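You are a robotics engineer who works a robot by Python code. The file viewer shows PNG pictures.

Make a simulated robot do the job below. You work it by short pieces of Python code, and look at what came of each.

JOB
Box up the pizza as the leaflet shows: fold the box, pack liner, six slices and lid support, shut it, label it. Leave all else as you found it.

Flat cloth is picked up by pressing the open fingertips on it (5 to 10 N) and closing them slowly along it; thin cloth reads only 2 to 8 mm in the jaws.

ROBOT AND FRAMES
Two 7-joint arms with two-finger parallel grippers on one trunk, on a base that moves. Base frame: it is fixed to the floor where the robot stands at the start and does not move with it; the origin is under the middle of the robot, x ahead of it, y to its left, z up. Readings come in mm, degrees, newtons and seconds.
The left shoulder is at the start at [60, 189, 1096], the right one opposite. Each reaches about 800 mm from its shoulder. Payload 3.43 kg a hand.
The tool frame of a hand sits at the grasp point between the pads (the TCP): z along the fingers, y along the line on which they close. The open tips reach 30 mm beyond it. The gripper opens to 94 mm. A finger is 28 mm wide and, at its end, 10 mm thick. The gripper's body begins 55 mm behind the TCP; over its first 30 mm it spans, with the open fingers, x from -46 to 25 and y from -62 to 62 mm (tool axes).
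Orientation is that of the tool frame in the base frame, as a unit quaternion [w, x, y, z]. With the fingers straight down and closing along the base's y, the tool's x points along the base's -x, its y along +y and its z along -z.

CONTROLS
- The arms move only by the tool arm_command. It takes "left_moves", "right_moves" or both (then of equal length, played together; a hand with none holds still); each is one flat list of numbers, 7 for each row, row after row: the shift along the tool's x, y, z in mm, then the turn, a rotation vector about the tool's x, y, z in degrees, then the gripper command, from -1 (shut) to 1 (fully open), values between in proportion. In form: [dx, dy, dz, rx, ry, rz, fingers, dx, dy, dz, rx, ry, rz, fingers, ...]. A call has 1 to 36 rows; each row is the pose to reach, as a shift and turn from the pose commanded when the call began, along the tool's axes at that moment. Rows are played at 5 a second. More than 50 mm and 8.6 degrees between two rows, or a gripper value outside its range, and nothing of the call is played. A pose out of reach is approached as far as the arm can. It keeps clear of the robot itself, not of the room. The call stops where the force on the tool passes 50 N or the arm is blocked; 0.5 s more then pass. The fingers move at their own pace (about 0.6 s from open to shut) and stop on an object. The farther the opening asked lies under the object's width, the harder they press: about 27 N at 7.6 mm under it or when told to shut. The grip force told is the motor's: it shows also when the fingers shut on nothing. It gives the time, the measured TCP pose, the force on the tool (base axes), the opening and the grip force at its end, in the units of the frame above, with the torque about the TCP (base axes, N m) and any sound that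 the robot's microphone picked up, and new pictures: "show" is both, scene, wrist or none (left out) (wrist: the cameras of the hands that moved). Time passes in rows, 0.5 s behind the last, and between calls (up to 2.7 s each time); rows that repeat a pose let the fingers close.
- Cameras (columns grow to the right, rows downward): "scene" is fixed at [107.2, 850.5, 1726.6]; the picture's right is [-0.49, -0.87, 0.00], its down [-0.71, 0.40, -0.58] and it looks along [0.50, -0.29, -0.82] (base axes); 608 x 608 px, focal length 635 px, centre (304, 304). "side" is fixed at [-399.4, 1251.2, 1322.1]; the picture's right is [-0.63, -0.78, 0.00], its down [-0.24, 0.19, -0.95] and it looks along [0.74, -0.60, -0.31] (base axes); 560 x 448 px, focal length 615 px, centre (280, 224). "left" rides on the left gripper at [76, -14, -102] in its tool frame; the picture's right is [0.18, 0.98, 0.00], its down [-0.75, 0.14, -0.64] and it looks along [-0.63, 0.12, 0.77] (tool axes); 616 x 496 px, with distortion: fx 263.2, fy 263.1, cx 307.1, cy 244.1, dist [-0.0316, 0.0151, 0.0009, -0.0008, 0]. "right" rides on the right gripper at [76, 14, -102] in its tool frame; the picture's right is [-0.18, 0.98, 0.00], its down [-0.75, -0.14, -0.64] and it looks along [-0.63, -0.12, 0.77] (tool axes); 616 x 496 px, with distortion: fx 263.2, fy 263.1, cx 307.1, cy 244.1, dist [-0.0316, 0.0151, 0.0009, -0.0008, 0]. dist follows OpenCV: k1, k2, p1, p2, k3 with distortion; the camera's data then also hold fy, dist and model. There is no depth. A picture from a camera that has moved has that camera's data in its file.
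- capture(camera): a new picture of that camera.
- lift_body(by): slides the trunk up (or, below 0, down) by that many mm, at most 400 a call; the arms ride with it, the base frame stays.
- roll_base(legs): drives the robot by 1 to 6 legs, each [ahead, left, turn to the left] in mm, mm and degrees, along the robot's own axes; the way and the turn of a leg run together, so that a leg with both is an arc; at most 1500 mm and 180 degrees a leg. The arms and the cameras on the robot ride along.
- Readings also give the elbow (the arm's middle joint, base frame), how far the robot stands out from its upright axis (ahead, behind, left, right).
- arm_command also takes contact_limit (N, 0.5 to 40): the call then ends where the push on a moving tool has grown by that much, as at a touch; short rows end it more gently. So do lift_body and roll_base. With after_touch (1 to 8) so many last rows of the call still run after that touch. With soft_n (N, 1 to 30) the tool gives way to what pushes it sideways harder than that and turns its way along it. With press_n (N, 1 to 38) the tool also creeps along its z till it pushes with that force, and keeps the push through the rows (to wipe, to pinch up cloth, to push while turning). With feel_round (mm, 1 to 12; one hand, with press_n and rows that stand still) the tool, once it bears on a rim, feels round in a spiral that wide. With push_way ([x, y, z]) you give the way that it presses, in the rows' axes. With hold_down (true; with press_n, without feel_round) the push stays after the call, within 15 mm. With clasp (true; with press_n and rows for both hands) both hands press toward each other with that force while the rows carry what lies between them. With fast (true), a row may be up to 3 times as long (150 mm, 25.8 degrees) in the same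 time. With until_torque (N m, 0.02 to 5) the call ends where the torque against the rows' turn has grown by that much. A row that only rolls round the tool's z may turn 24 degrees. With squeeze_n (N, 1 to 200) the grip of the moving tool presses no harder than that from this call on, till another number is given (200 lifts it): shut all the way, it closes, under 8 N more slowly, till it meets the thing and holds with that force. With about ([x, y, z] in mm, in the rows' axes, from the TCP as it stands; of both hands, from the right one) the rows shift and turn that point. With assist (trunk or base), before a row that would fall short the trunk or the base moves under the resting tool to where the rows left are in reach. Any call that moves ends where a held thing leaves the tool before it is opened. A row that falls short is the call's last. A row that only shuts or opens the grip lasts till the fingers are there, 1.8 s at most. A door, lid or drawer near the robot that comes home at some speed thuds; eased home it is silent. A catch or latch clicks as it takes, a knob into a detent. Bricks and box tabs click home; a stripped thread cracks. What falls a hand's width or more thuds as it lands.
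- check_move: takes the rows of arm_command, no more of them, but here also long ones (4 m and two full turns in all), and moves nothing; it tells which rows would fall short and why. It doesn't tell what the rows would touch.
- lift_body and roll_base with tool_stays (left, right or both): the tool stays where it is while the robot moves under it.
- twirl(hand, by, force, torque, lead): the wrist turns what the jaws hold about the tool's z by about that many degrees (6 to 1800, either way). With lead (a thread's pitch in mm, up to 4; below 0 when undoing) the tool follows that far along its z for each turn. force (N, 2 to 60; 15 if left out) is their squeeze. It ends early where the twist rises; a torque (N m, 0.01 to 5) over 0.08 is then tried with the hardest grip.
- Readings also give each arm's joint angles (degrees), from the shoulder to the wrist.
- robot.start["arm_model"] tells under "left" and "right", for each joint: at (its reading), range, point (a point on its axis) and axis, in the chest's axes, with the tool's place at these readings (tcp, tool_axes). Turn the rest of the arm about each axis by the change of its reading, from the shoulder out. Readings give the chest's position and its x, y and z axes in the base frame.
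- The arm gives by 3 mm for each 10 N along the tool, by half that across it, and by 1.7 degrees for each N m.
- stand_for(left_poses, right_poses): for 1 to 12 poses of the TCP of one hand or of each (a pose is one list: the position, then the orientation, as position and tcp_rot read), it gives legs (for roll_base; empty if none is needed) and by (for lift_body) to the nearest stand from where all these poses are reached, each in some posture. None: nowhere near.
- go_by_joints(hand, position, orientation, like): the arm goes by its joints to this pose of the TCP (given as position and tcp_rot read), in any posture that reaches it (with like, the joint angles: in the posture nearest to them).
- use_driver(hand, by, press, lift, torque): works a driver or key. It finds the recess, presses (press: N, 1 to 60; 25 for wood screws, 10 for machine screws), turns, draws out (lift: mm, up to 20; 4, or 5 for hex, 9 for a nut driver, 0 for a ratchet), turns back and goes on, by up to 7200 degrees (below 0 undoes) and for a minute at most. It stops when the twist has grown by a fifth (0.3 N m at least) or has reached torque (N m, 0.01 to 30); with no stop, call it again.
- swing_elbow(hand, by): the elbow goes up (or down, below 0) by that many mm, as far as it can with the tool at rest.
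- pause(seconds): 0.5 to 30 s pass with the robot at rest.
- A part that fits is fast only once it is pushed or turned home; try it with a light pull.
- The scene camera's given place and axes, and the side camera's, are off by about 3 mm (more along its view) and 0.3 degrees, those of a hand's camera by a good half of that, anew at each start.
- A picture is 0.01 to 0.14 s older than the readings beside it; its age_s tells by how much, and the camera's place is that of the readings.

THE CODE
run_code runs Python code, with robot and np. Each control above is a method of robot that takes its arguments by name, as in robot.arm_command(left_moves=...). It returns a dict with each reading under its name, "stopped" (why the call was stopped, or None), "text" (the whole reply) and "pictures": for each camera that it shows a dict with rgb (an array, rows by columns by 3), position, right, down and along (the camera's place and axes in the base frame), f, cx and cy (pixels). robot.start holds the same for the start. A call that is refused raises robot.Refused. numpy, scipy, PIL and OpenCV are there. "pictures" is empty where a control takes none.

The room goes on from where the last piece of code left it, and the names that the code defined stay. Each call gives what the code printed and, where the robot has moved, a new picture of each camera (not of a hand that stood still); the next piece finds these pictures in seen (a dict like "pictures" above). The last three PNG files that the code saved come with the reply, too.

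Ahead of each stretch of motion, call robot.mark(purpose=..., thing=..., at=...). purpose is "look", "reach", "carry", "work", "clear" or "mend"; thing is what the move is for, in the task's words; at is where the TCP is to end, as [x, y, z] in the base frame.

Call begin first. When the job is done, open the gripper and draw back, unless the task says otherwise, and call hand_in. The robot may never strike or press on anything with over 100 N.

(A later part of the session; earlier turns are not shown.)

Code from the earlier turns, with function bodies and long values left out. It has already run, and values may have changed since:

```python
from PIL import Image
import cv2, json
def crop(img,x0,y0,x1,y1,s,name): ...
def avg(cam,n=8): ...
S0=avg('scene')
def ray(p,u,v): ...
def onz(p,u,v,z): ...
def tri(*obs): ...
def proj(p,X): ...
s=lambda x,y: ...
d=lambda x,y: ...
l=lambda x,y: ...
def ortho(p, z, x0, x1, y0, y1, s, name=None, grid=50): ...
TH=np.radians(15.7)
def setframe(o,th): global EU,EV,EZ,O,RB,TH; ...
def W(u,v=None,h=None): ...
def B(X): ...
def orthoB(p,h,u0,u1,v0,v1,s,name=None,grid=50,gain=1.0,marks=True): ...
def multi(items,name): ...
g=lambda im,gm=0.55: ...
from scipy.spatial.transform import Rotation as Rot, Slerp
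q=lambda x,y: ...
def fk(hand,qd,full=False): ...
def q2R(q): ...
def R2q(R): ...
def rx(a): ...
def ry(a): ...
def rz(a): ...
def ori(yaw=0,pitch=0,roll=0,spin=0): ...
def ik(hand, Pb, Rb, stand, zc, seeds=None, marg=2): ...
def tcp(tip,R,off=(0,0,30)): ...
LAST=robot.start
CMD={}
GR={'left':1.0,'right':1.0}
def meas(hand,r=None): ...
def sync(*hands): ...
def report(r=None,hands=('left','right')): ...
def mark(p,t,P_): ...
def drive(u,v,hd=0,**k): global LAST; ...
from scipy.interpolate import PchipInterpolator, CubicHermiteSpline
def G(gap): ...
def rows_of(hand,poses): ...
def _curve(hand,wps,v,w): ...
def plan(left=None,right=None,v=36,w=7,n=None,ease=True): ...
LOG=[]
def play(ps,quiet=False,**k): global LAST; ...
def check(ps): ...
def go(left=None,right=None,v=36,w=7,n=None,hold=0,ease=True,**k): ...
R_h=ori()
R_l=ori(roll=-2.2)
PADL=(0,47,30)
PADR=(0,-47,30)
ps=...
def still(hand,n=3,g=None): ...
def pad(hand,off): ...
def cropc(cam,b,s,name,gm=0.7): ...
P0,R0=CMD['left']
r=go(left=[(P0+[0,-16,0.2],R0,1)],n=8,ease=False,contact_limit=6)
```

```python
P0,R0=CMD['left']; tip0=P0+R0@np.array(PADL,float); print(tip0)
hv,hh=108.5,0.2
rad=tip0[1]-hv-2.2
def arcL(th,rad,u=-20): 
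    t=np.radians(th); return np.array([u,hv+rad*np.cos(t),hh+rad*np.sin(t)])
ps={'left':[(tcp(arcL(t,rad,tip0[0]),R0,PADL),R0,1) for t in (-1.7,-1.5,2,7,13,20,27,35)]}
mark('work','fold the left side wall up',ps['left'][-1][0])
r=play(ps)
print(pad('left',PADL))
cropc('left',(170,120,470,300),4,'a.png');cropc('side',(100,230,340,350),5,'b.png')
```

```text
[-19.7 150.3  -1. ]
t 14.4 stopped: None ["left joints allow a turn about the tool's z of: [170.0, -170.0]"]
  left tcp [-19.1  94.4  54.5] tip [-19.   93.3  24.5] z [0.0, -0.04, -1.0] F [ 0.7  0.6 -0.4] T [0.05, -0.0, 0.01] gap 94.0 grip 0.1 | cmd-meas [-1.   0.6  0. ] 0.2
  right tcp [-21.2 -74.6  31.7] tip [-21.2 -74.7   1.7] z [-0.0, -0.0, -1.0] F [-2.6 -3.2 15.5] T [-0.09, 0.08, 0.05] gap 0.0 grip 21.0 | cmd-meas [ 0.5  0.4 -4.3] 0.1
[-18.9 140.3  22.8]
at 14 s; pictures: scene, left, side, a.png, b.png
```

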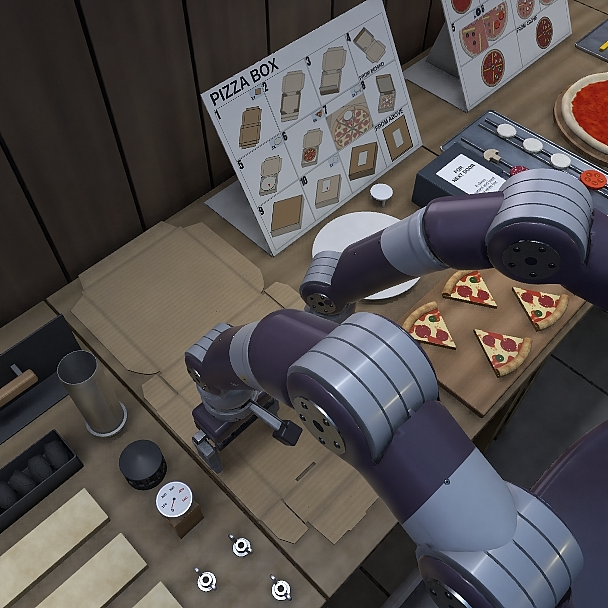

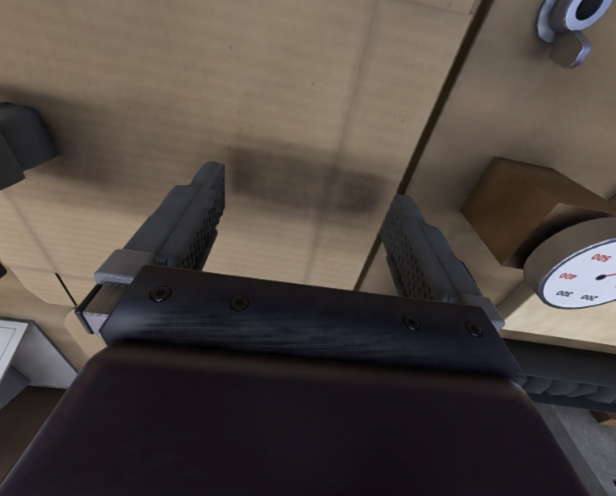

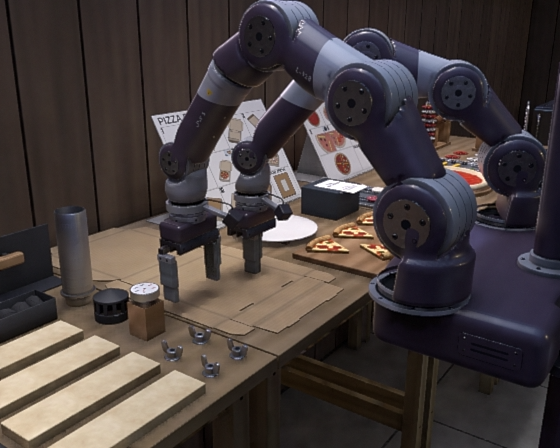

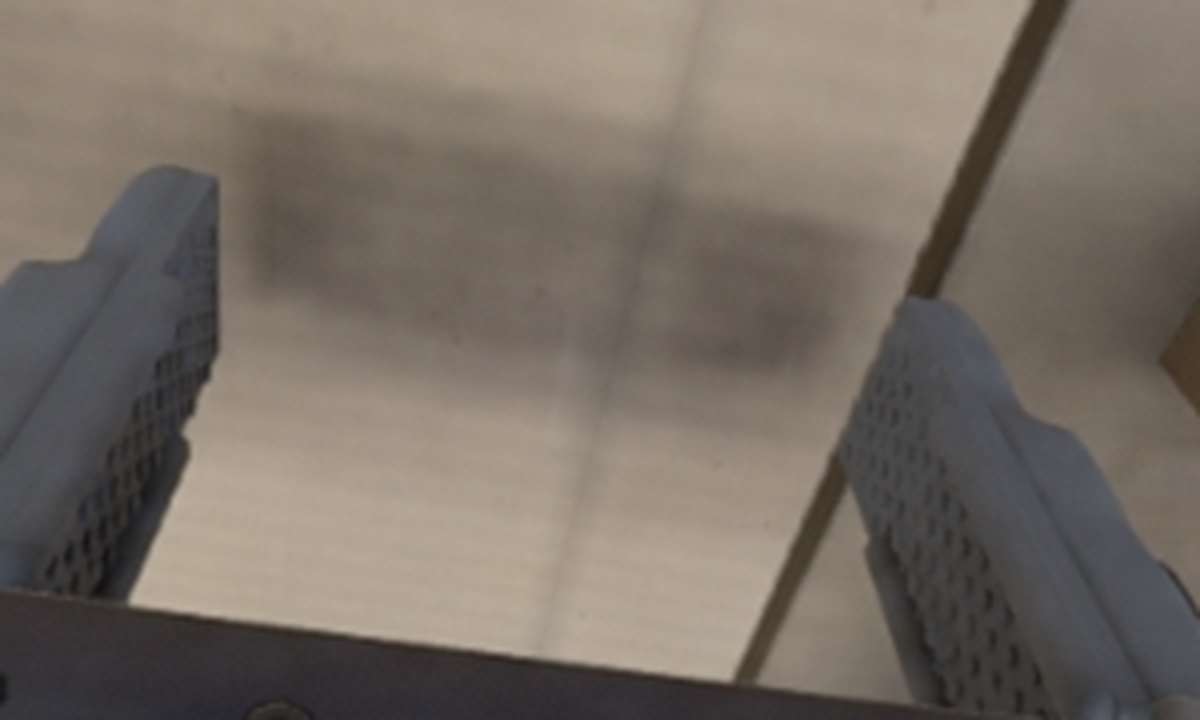

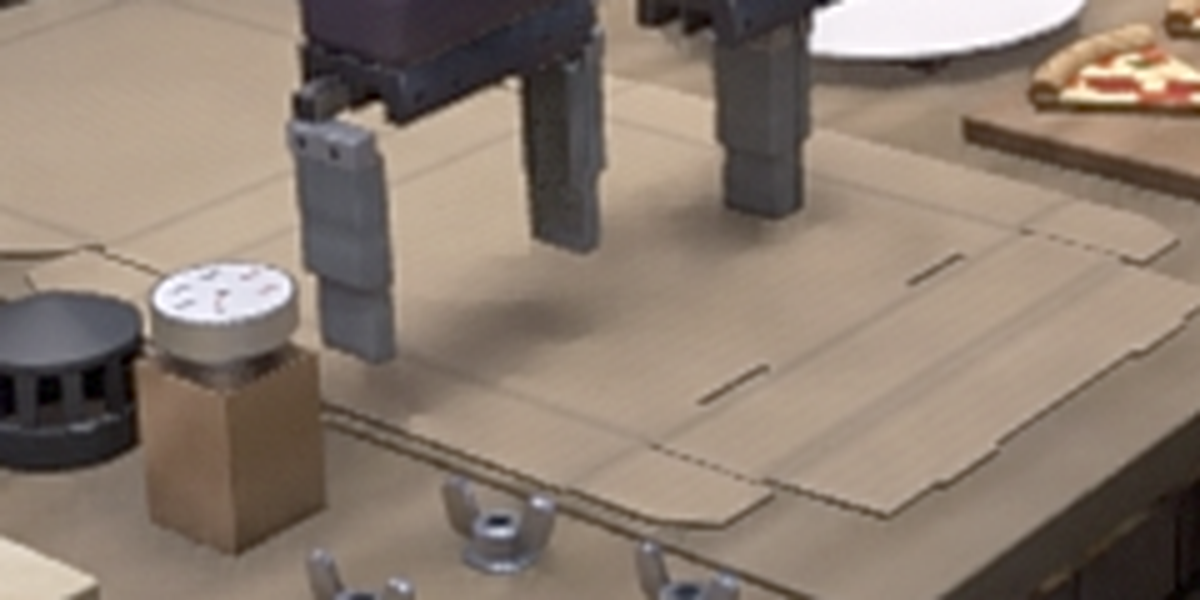

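```python
L2=avg('left',8);S2=avg('scene',6);D2=avg('side',6);R2=avg('right',6)
def tool2box(hand,x):
    P_,R_=meas(hand); return P_+R_@np.array(x,float)
def draw(p,b,s,pts,name,gm=0.6,lines=()):
    im=np.array(Image.fromarray(g(p['rgb'],gm)).crop(b).resize((int((b[2]-b[0])*s),int((b[3]-b[1])*s)),Image.BICUBIC))
    f=lambda X:tuple(int(round(t)) for t in (proj(p,W(X))-np.array(b[:2]))*s)
    for X in pts: cv2.circle(im,f(X),2,(255,0,0),-1)
    for ln in lines:
        for A_,B_ in zip(ln,ln[1:]):
            A_=np.array(A_,float);B_=np.array(B_,float)
            for t in np.arange(8)/8: cv2.line(im,f(A_+(B_-A_)*t),f(A_+(B_-A_)*(t+.08)),(0,255,0),1)
    if name: Image.fromarray(im).save(name)
    return im
pts=[tool2box('left',(x,sy*y,z)) for x in(-14,14) for y in(47,57) for z in(30,25,20,10,0) for sy in(1,-1)]
a=draw(L2,(165,145,245,245),9,pts,None);b=draw(L2,(365,180,445,280),9,pts,None)
Image.fromarray(np.hstack([a,b])).save('a.png')
a=orthoB(L2,1.6,-130,40,70,190,5,gain=2,grid=10,marks=False);b=orthoB(S0,1.6,-130,40,70,190,5,gain=2,grid=10,marks=False)
Image.fromarray(np.hstack([a,b])).save('b.png')
df=np.clip(128+3*(S2['rgb'].astype(int)-S0['rgb'].astype(int)),0,255).astype(np.uint8)
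crop(df,50,200,450,560,3,'c.png')
```

```text
at 14 s; pictures: a.png, b.png, c.png
```

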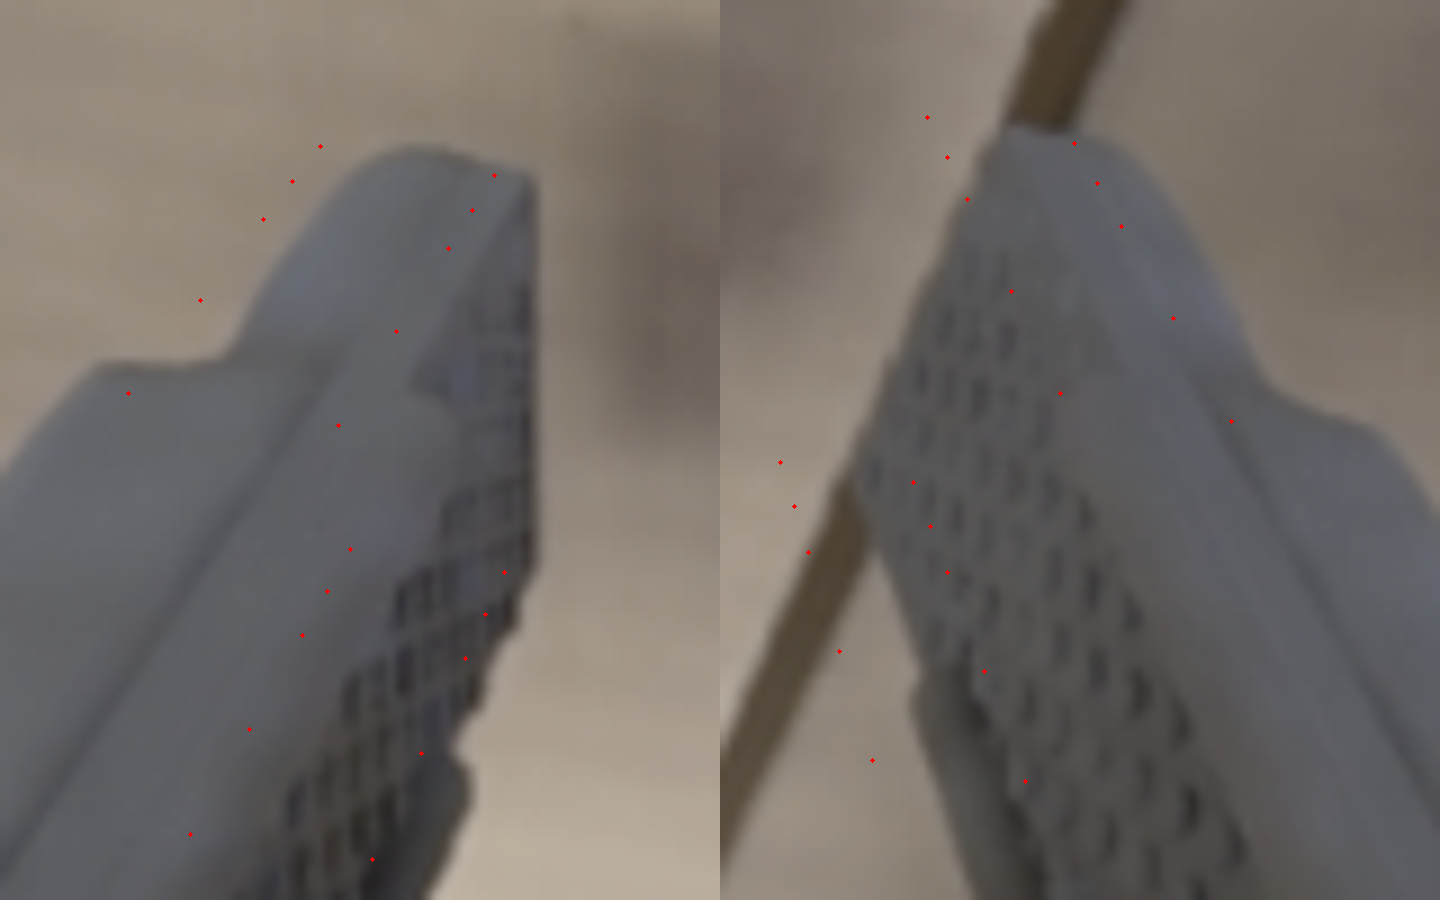

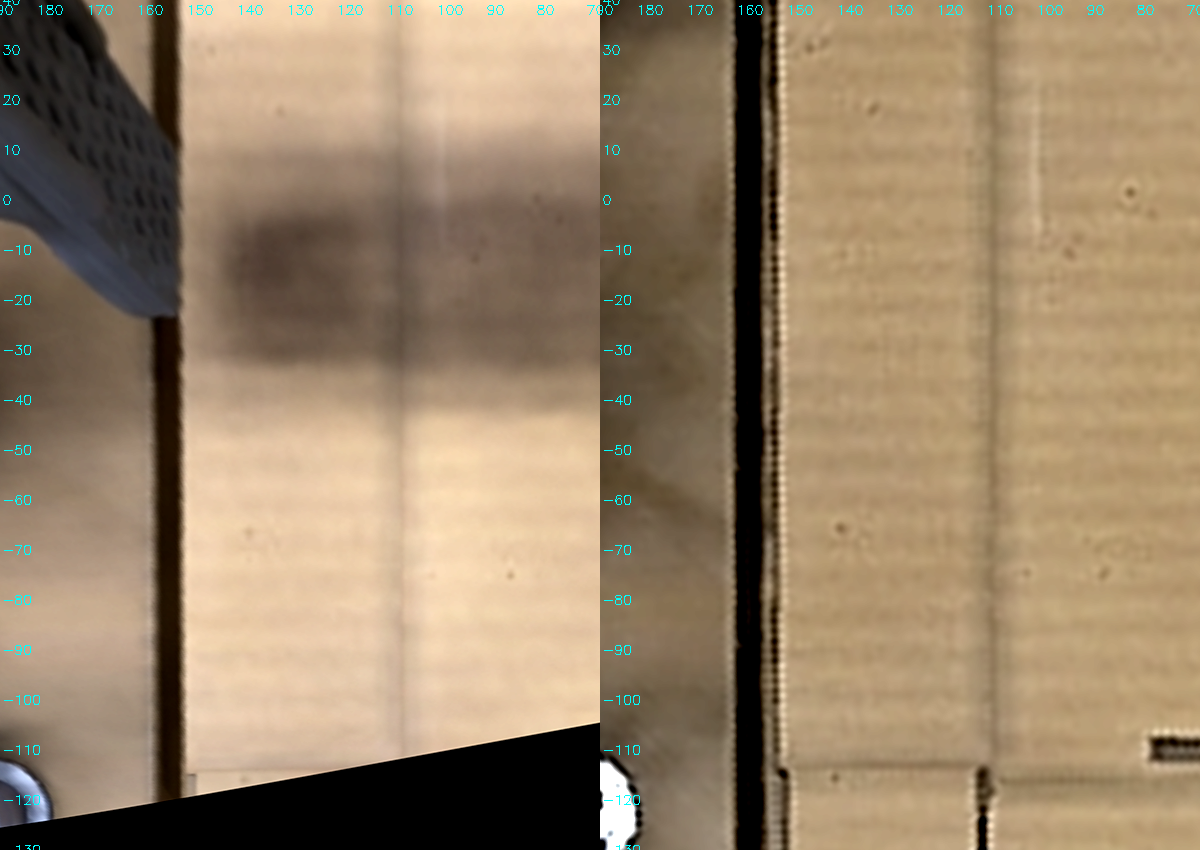

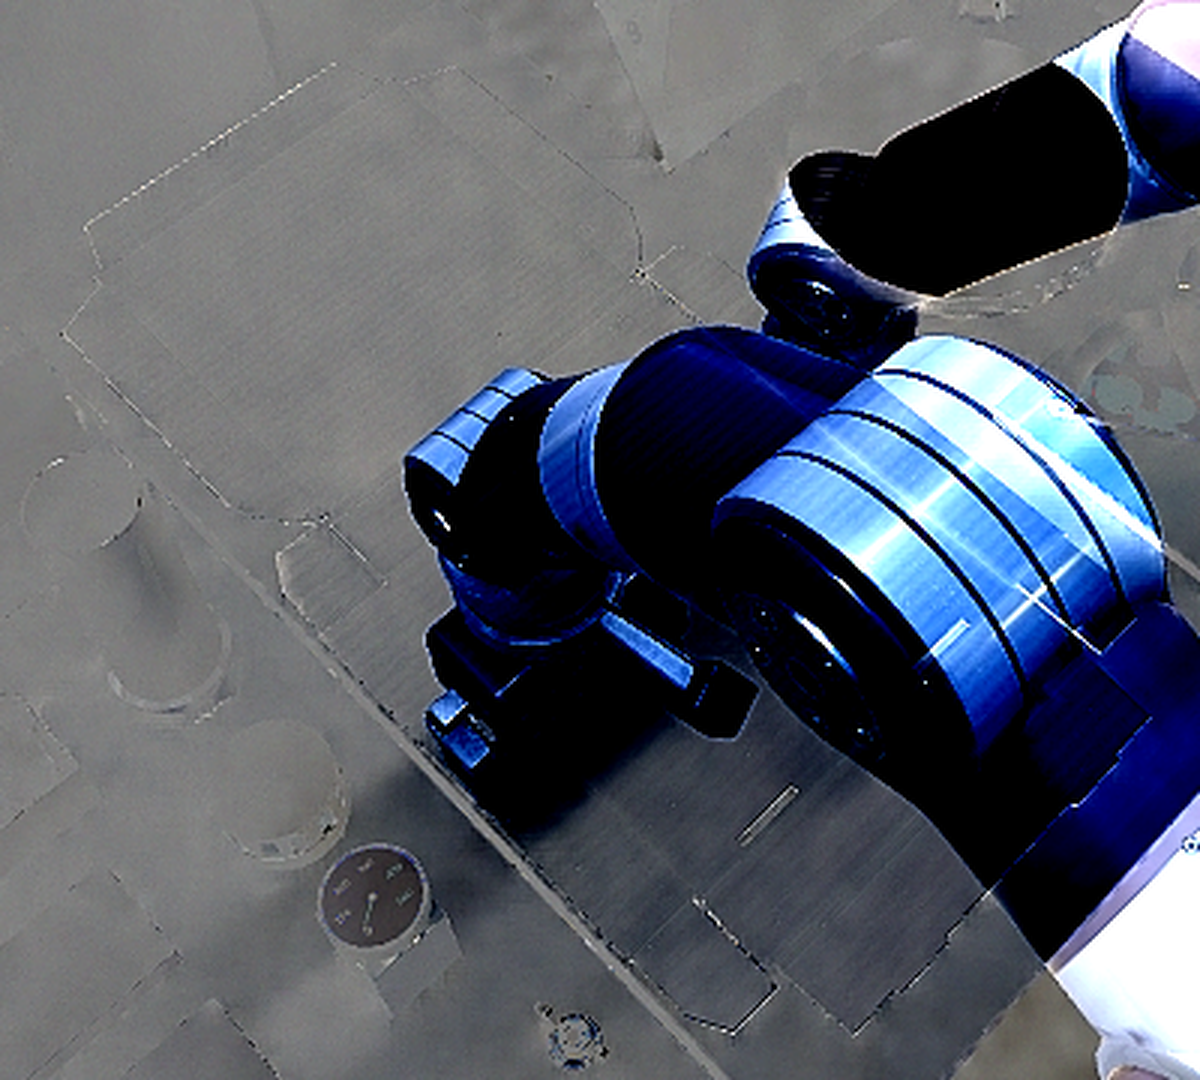

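```python
R_l=ori(roll=-2.8)
mark('mend','left side wall of the box',tcp((-20,151,-2),R_l,PADL))
r=go(left=[(tcp((-20,153,12),R_l,PADL),R_l,1,1.5),(tcp((-20,155,2),R_l,PADL),R_l,1,1.5),(tcp((-20,154,-2.6),R_l,PADL),R_l,1,1.5),(tcp((-20,151,-2.6),R_l,PADL),R_l,1,1.5)])
print(pad('left',PADL),pad('left',PADR))
way=CMD['left'][1].T@np.array([0,-1.,0])
r=play(still('left',4),press_n=11,push_way=[float(x) for x in way])
print(pad('left',PADL),pad('left',PADR))
cropc('left',(170,120,470,300),4,'a.png')
```

```text
t 16.0 stopped: None ["left joints allow a turn about the tool's z of: [160.0, -170.0]"]
  left tcp [-19.2 106.1  30.2] tip [-19.1 104.7   0.2] z [0.0, -0.04, -1.0] F [-0.6  1.3  2. ] T [0.13, 0.04, -0.03] gap 94.0 grip 0.0 | cmd-meas [-0.8 -0.5 -0.5] 0.4
  right tcp [-21.2 -74.5  31.7] tip [-21.1 -74.6   1.7] z [0.0, -0.0, -1.0] F [-1.  -2.1 14.7] T [-0.12, 0.08, 0.0] gap 0.0 grip 21.0 | cmd-meas [ 0.5  0.3 -4.3] 0.2
[-18.9 151.7  -1.9] [-19.3  57.8   2.3]
t 16.9 stopped: None ["left joints allow a turn about the tool's z of: [160.0, -170.0]"]
  left tcp [-19.9 104.6  31.1] tip [-19.9 103.4   1.1] z [0.0, -0.04, -1.0] F [-0.3  6.9  2.5] T [0.33, 0.06, 0.06] gap 94.0 grip 0.2 | cmd-meas [ 0.  -1.1 -0.8] 0.0
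  right tcp [-21.1 -74.4  31.7] tip [-21.1 -74.6   1.7] z [0.0, -0.0, -1.0] F [-0.8 -5.2 13.7] T [-0.13, 0.03, 0.03] gap 0.0 grip 21.8 | cmd-meas [ 0.5  0.2 -4.3] 0.3
[-19.7 150.4  -0.7] [-20.1  56.5   2.9]
at 17 s; pictures: scene, left, side, a.png
```

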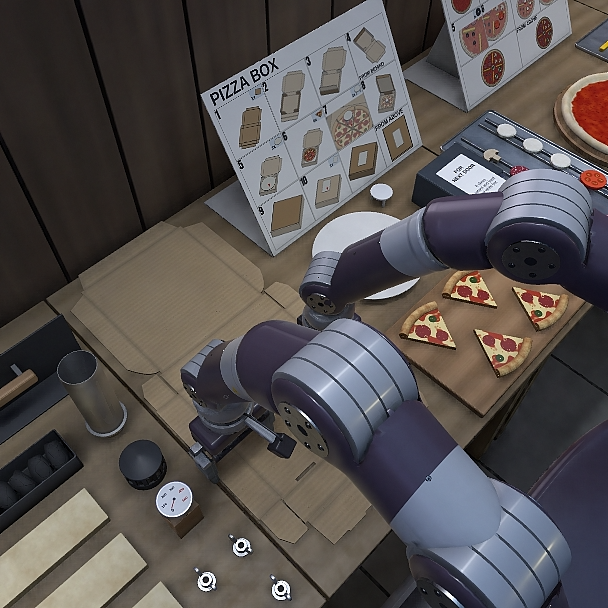

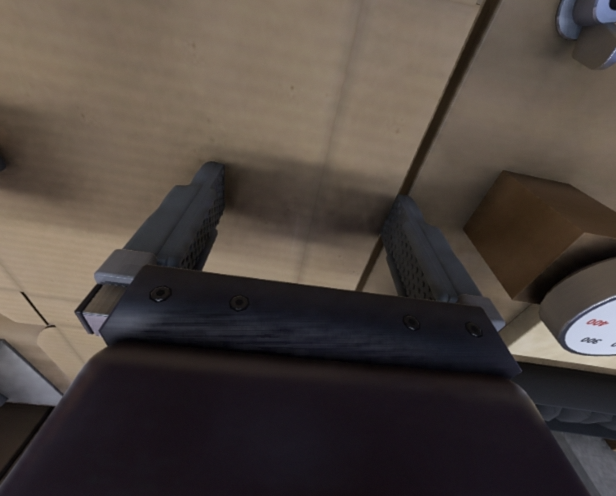

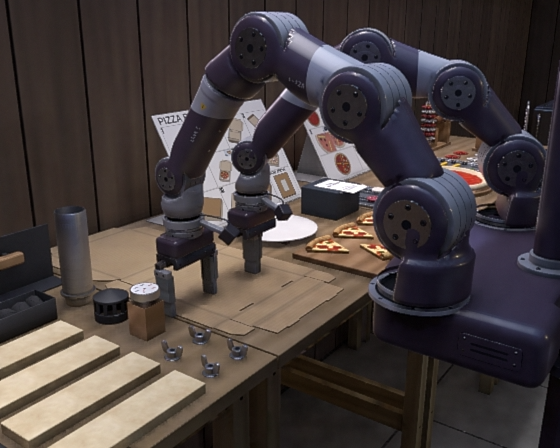

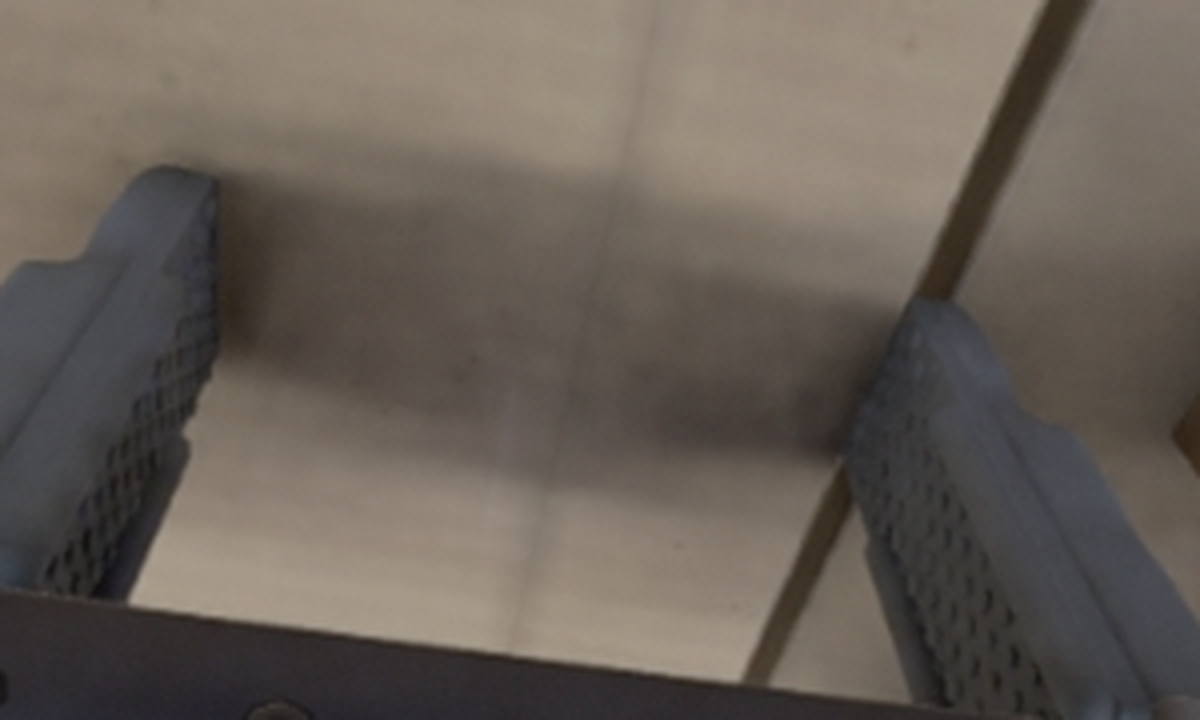

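```python
P0,R0=CMD['left']
mark('work','fold the left side wall up',P0+[0,0,8])
ps={'left':[(P0+[0,0,z],R0,1) for z in (0,0,1,2.5,4,6,8)]}
r=play(ps,press_n=11,push_way=[float(x) for x in way])
print(pad('left',PADL),pad('left',PADR))
cropc('left',(170,120,470,300),4,'a.png');cropc('side',(100,230,340,350),5,'b.png')
```

```text
t 18.7 stopped: None ["left joints allow a turn about the tool's z of: [160.0, -170.0]"]
  left tcp [-18.8 104.8  36. ] tip [-18.8 103.6   6. ] z [0.0, -0.04, -1.0] F [ 2.  11.  -2.2] T [0.2, -0.0, 0.0] gap 94.0 grip 0.2 | cmd-meas [-0.3 -1.6  0.6] 0.0
  right tcp [-21.2 -74.6  32. ] tip [-21.2 -74.9   2. ] z [-0.0, -0.01, -1.0] F [-2.1 -6.2 15.4] T [-0.14, 0.04, 0.05] gap 0.0 grip 20.7 | cmd-meas [ 0.5  0.4 -4.6] 0.4
[-18.6 150.6   4.1] [-19.   56.6   7.9]
at 19 s; pictures: scene, left, side, a.png, b.png
```

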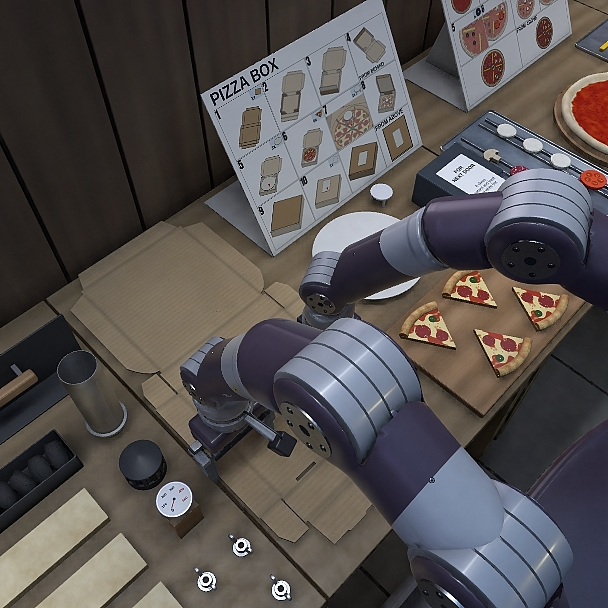

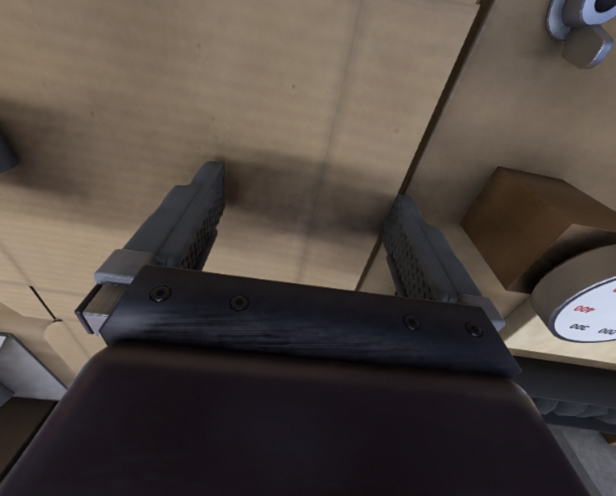

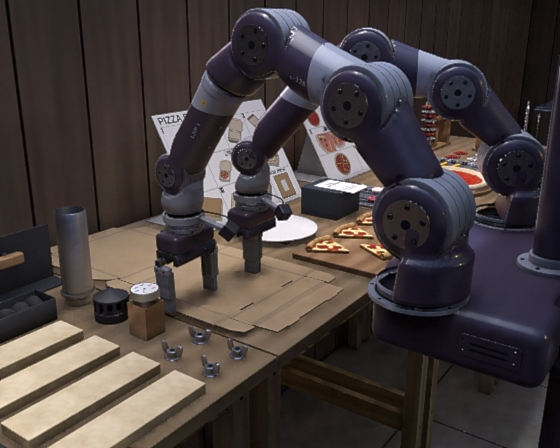

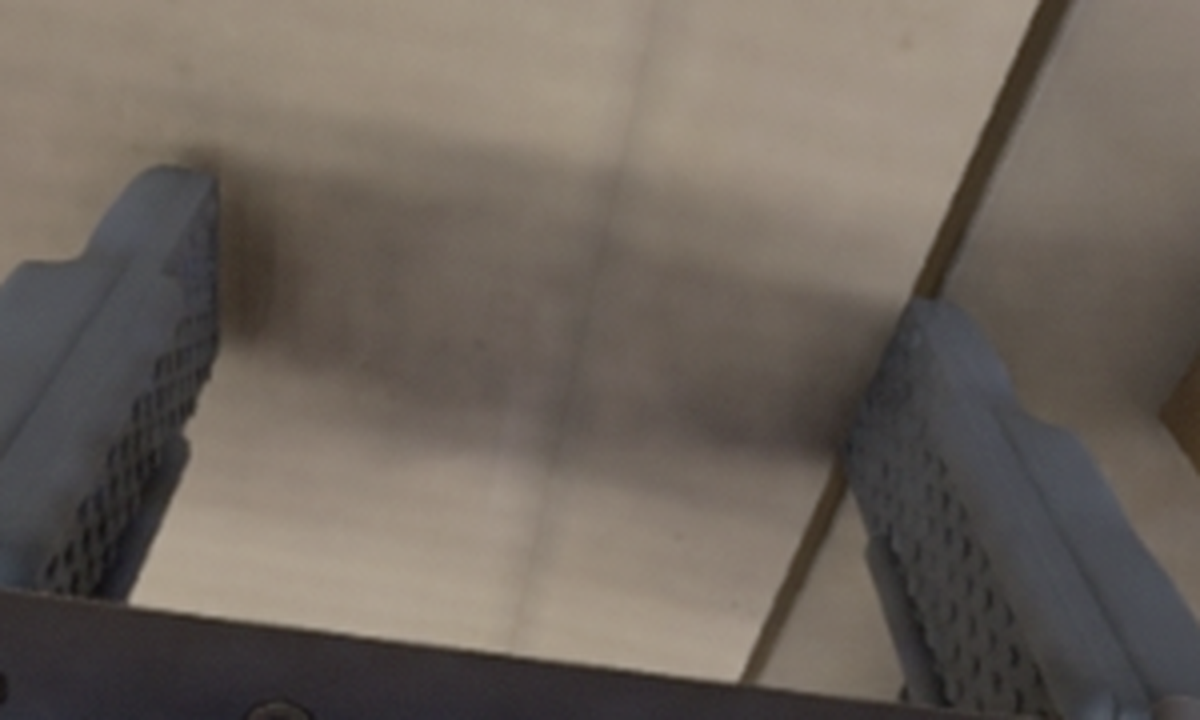

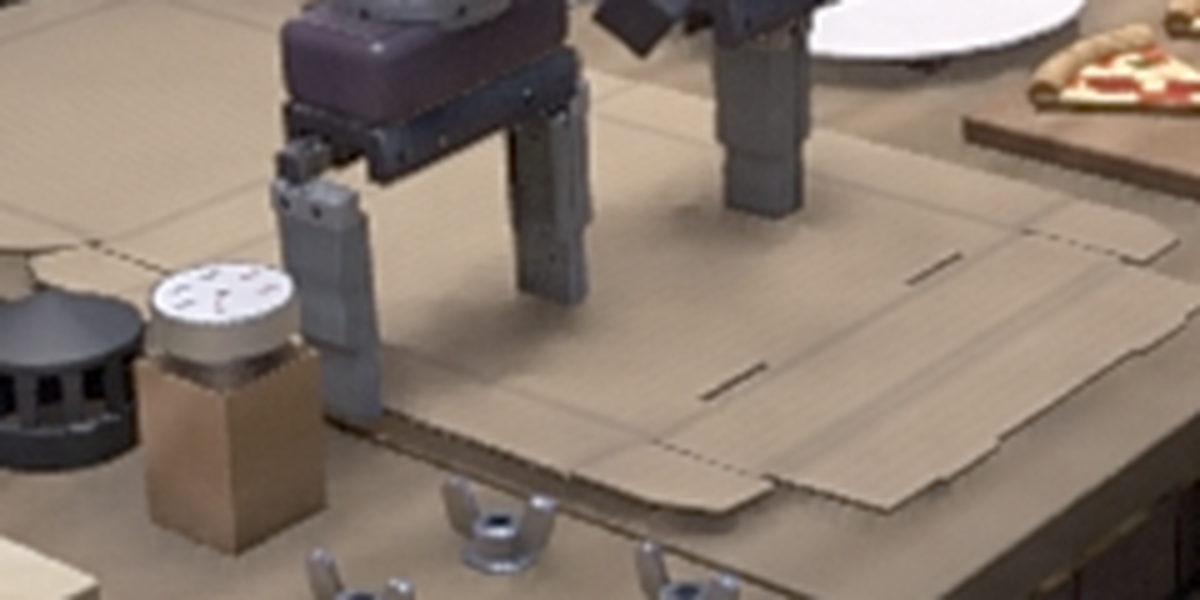

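```python
mark('work','hold the box floor down',CMD['right'][0])
r=play(still('right',3),press_n=30,hold_down=True)
P0,R0=CMD['left']
mark('work','fold the left side wall up',P0+[0,-5,16])
ps={'left':[(P0+[0,0,z],R0,1) for z in (1.5,3.5,5.5,8,10.5,13,15,16)]}
r=play(ps,press_n=11,push_way=[float(x) for x in way])
print(pad('left',PADL),pad('left',PADR))
cropc('left',(170,120,470,300),4,'a.png');cropc('side',(100,230,340,350),5,'b.png')
```

```text
t 19.5 stopped: None ["right joints allow a turn about the tool's z of: [140.0, -190.0]"]
  left tcp [-18.5 104.6  36.1] tip [-18.5 103.4   6.1] z [0.0, -0.04, -1.0] F [ 1.8 10.5 -1.7] T [0.3, -0.05, 0.01] gap 94.0 grip 0.2 | cmd-meas [-0.6 -1.5  0.5] 0.4
  right tcp [-21.3 -74.6  31.5] tip [-21.2 -74.8   1.5] z [0.0, -0.01, -1.0] F [-3.9 -8.3 29.6] T [-0.2, 0.16, 0.06] gap 0.0 grip 21.2 | cmd-meas [ 0.6  1.2 -8.9] 0.0
t 21.5 stopped: None ["left joints allow a turn about the tool's z of: [170.0, -170.0]"]
  left tcp [-21.   93.   54.9] tip [-21.   91.5  24.9] z [-0.0, -0.05, -1.0] F [ 0.5 -0.   0.1] T [0.03, -0.03, 0.0] gap 94.0 grip 0.1 | cmd-meas [0. 0. 0.] 0.0
  right tcp [-21.2 -74.7  31.5] tip [-21.1 -74.7   1.5] z [0.0, -0.0, -1.0] F [-4.6 -4.9 28.8] T [-0.09, 0.15, 0.01] gap 0.0 grip 21.8 | cmd-meas [ 0.5  1.3 -8.9] 0.5
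[-21.2 138.5  22.7] [-20.8  44.6  27.2]
at 22 s; pictures: scene, left, side, a.png, b.png
```

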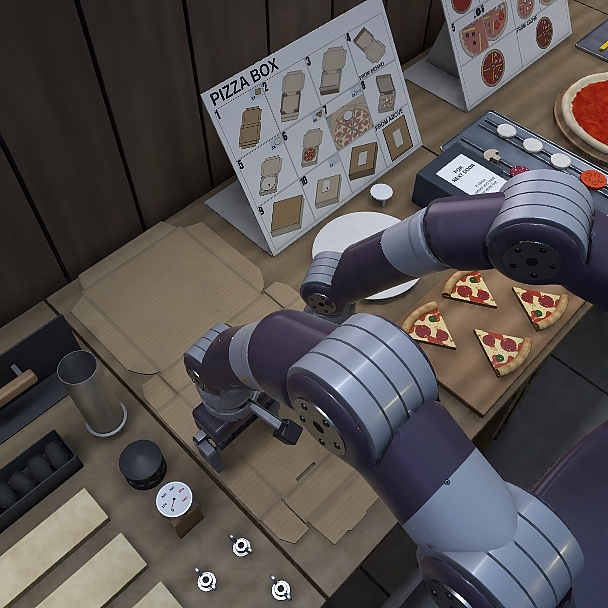

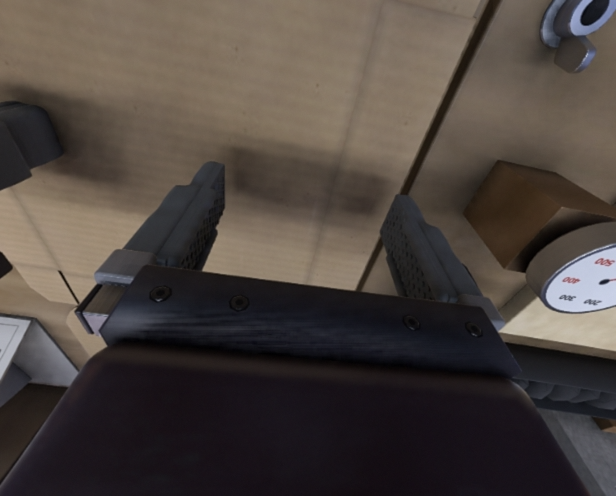

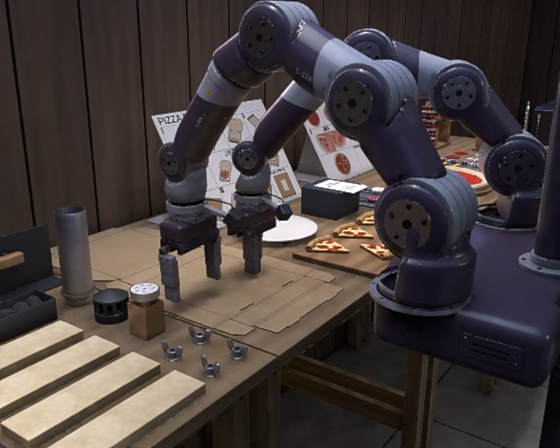

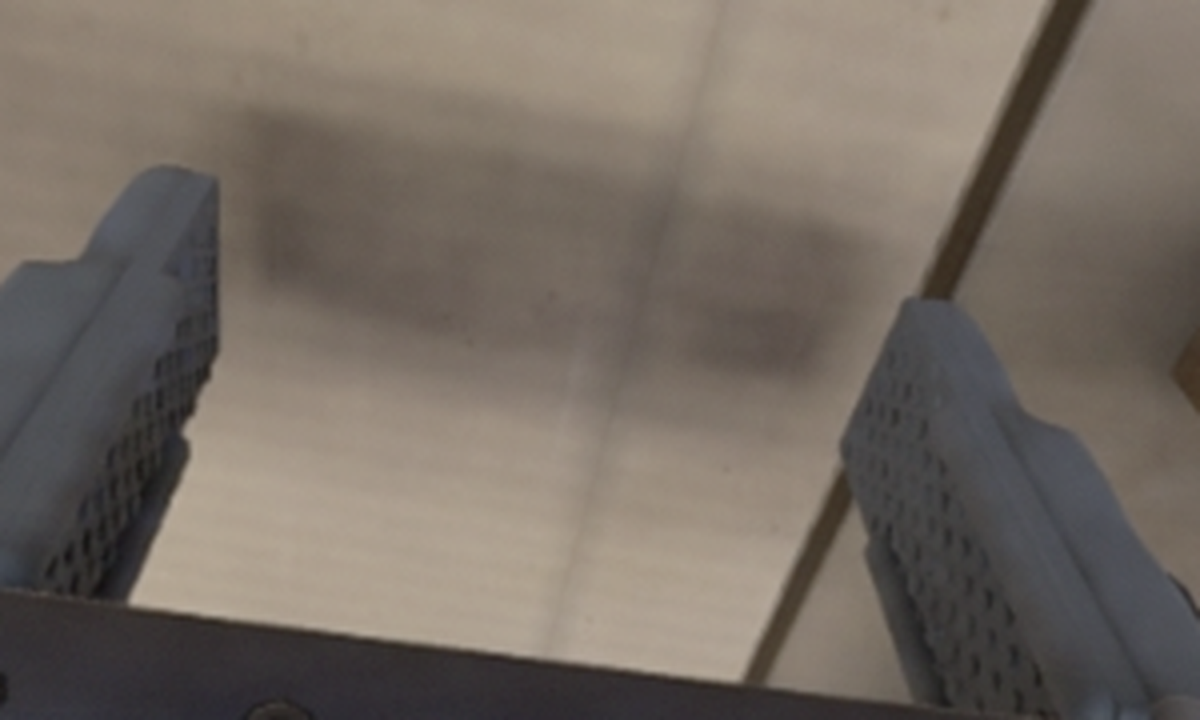

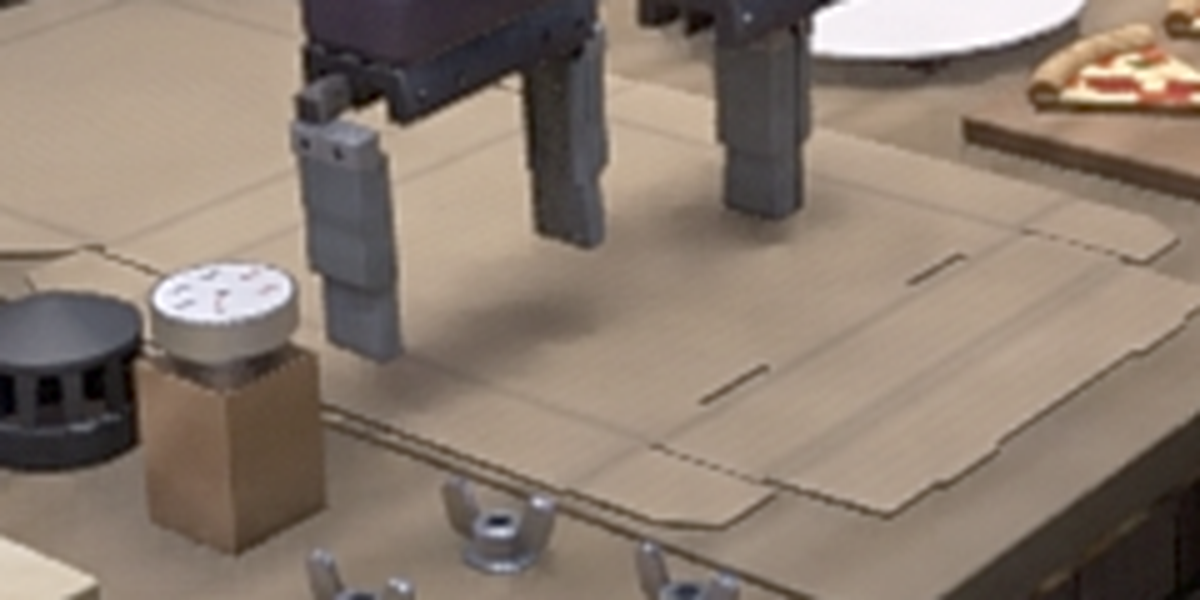

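```python
R_h=ori()
R_s=ori(yaw=25,roll=-42)      # left scoop: fingers point inward, a little ahead, and down
print(R_s)
CL=(0,-10,30)  # upper tip corner of shut fingers (left scoop)
def body_pts(P_,R_,gap=0):
    pts=[]
    for x in(-46,25):
        for y in(-55,55):
            for z in(-55,-85): pts.append(P_+R_@[x,y,z])
    return np.array(pts)
P_s=tcp((-88,142,-14),R_s,CL); print(P_s); print(body_pts(P_s,R_s)); print('cam',P_s+R_s@[76,-14,-102],'wrist',P_s+R_s@[0,0,-205])
print([ (P_s+R_s@[x,y,30]).round(0) for x in(-14,14) for y in(-10,10)])
for tip in [(-88,175,55),(-88,142,-14),(-88,135,20),(-88,95,28)]:
    print(tip,ik('left',tcp(tip,R_s,CL),R_s,(-498,-81),1096), check({'left':[(tcp(tip,R_s,CL),R_s,-1)]}))
print(check({'right':[(tcp((-42,15,1),R_h),R_h,-1)]}), ik('right',tcp((-42,15,1),R_h),R_h,(-498,-81),1096))
```

```text
[[-0.9 -0.3  0.3]
 [-0.4  0.7 -0.6]
 [ 0.  -0.7 -0.7]]
[-99.6 166.9   1.6]
[[ -56.2  182.7   79.3]
 [ -64.7  200.9  101.6]
 [ -90.8  256.8    5.7]
 [ -99.2  275.    28. ]
 [-120.6  152.7   79.3]
 [-129.   170.9  101.6]
 [-155.1  226.8    5.7]
 [-163.6  245.    28. ]]
cam [-193.   187.2   86.8] wrist [-157.6  291.2  153.9]
[array([-75., 148., -14.]), array([-82., 161., -27.]), array([-101.,  136.,  -14.]), array([-107.,  150.,  -27.])]
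(-88, 175, 55) (np.float64(0.0), array([ 37.6,  31.9,  15. , 112. ,  58.2,  50.2, -62.7])) every row is in reach
(-88, 142, -14) (np.float64(0.0), array([ 33.1,  42.6,  15.4, 113.7,  73. ,  43.8, -77.9])) every row is in reach
(-88, 135, 20) (np.float64(0.0), array([ 32.1,  36.3,  15. , 116.6,  70.3,  44.9, -72.7])) every row is in reach
(-88, 95, 28) (np.float64(0.0), array([ 25.8,  31.5,  18.7, 119.2,  77.6,  43.3, -74.3])) every row is in reach
every row is in reach (np.float64(0.0), array([-35.7,  46.1,  15. ,  73.6,  -0. ,  45.4,  35.7]))
at 22 s; pictures: scene, side
```

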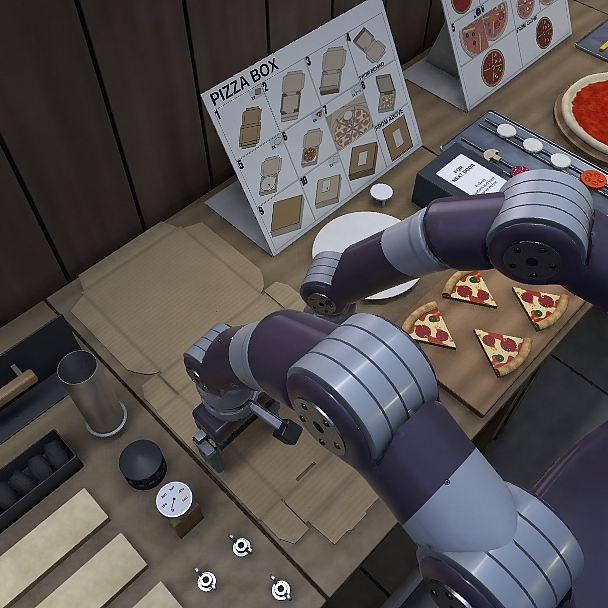

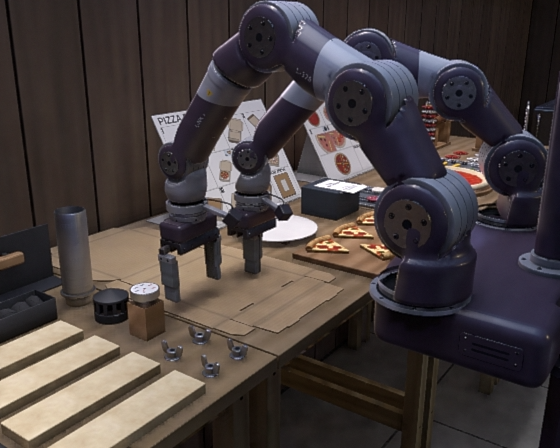

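```python
R_s=ori(pitch=20,roll=-42)
ps=plan(left=[(tcp((-55,125,62),ori(pitch=7,roll=-10)),ori(pitch=7,roll=-10),0),(tcp((-90,170,55),R_s,CL),R_s,-1)],
        right=[(tcp((-22,-72,14),R_h),R_h,-1,2.5),(tcp((-36,-10,16),R_h),R_h,-1,2.5),(tcp((-42,15,9),R_h),R_h,-1,1.5),(tcp((-42,15,3),R_h),R_h,-1,1)])
print(len(ps['left']),check(ps))
mark('reach','pizza box blank',ps['right'][-1][0])
r=play(ps)
r=play(still('right',4),press_n=10,hold_down=True)
Sa=robot.capture(camera='scene')['pictures']['scene']; Ra=avg('right',4); Pa=meas('right')
```

```text
8 every row is in reach
t 24.1 stopped: None ["left joints allow a turn about the tool's z of: [90.0, -260.0]", "right joints allow a turn about the tool's z of: [130.0, -200.0]"]
  left tcp [-97.7 195.1  69.9] tip [-87.4 176.2  49.1] z [0.34, -0.63, -0.69] F [ 0.2 -0.5 -0.6] T [0.01, 0.02, -0.01] gap 0.0 grip 21.3 | cmd-meas [-2.6  1.2 -0.6] 0.4
  right tcp [-42.   14.7  30.9] tip [-42.   14.9   0.9] z [-0.0, 0.01, -1.0] F [-0.   0.6  2.5] T [0.01, -0.03, 0.0] gap 0.0 grip 20.8 | cmd-meas [-0.   0.3  2.1] 0.4
t 25.1 stopped: None ["right joints allow a turn about the tool's z of: [130.0, -200.0]"]
  left tcp [-98.1 194.9  70. ] tip [-87.8 176.   49.2] z [0.34, -0.63, -0.69] F [-0.3 -0.3  0.3] T [0.0, 0.01, 0.01] gap 0.0 grip 21.2 | cmd-meas [-2.2  1.4 -0.7] 0.4
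  right tcp [-42.   14.7  30.8] tip [-41.9  14.9   0.8] z [0.0, 0.01, -1.0] F [ 0.2 -0.8 11.2] T [-0.04, 0.03, -0.02] gap 0.0 grip 20.9 | cmd-meas [-0.   0.1 -3.4] 0.0
at 25 s; pictures: scene, right, left, side
```

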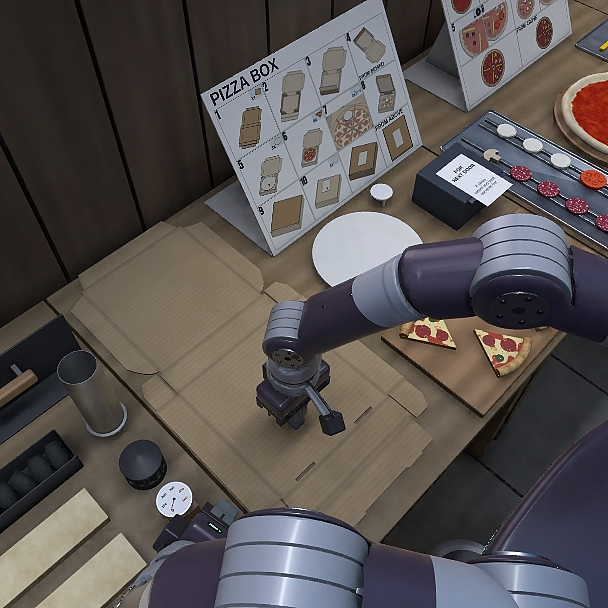

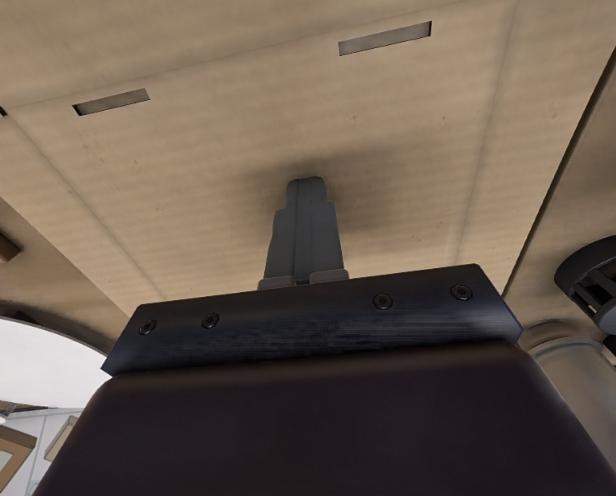

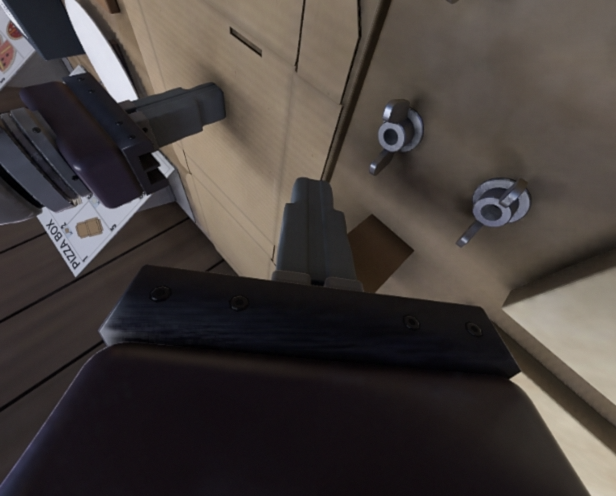

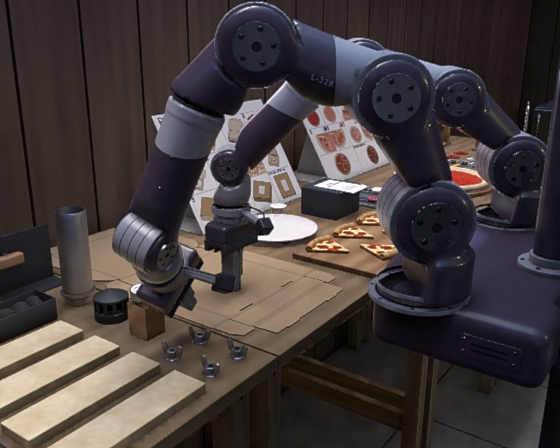

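```python
assert LAST['right_contact_force'][2]>7 and not LAST['stopped']
mark('carry','pizza box blank',(-227,15,32))
x,y,a=LAST['robot x, y, heading']; b0=B([x,y,0])
r=drive(b0[0]-185,b0[1],a-np.degrees(TH)); report()
x,y,a=r['robot x, y, heading']; print(B([x,y,0]),a)
S3=avg('scene',4);R3=avg('right',4);L3=avg('left',4)
orthoB(S3,1.6,-420,260,-220,260,2,'a.png',gain=1.5);
```

```text
t 27.0 stopped: None []
  left tcp [-280.4  194.4   67.5] tip [-270.1  175.4   46.7] z [0.34, -0.63, -0.69] F [ 0.3  0.7 -0.6] T [0.02, -0.01, 0.01] gap 0.0 grip 21.6 | cmd-meas [0. 0. 0.] 0.0
  right tcp [-225.5   13.2   31.5] tip [-225.5   13.4    1.5] z [0.0, 0.01, -1.0] F [-1.5  0.4 10.9] T [-0.04, -0.02, -0.02] gap 0.0 grip 21.3 | cmd-meas [0. 0. 0.] 0.0
[-681.9  -81.1 -852. ] 15.5
at 27 s; pictures: scene, right, left, side, a.png
```

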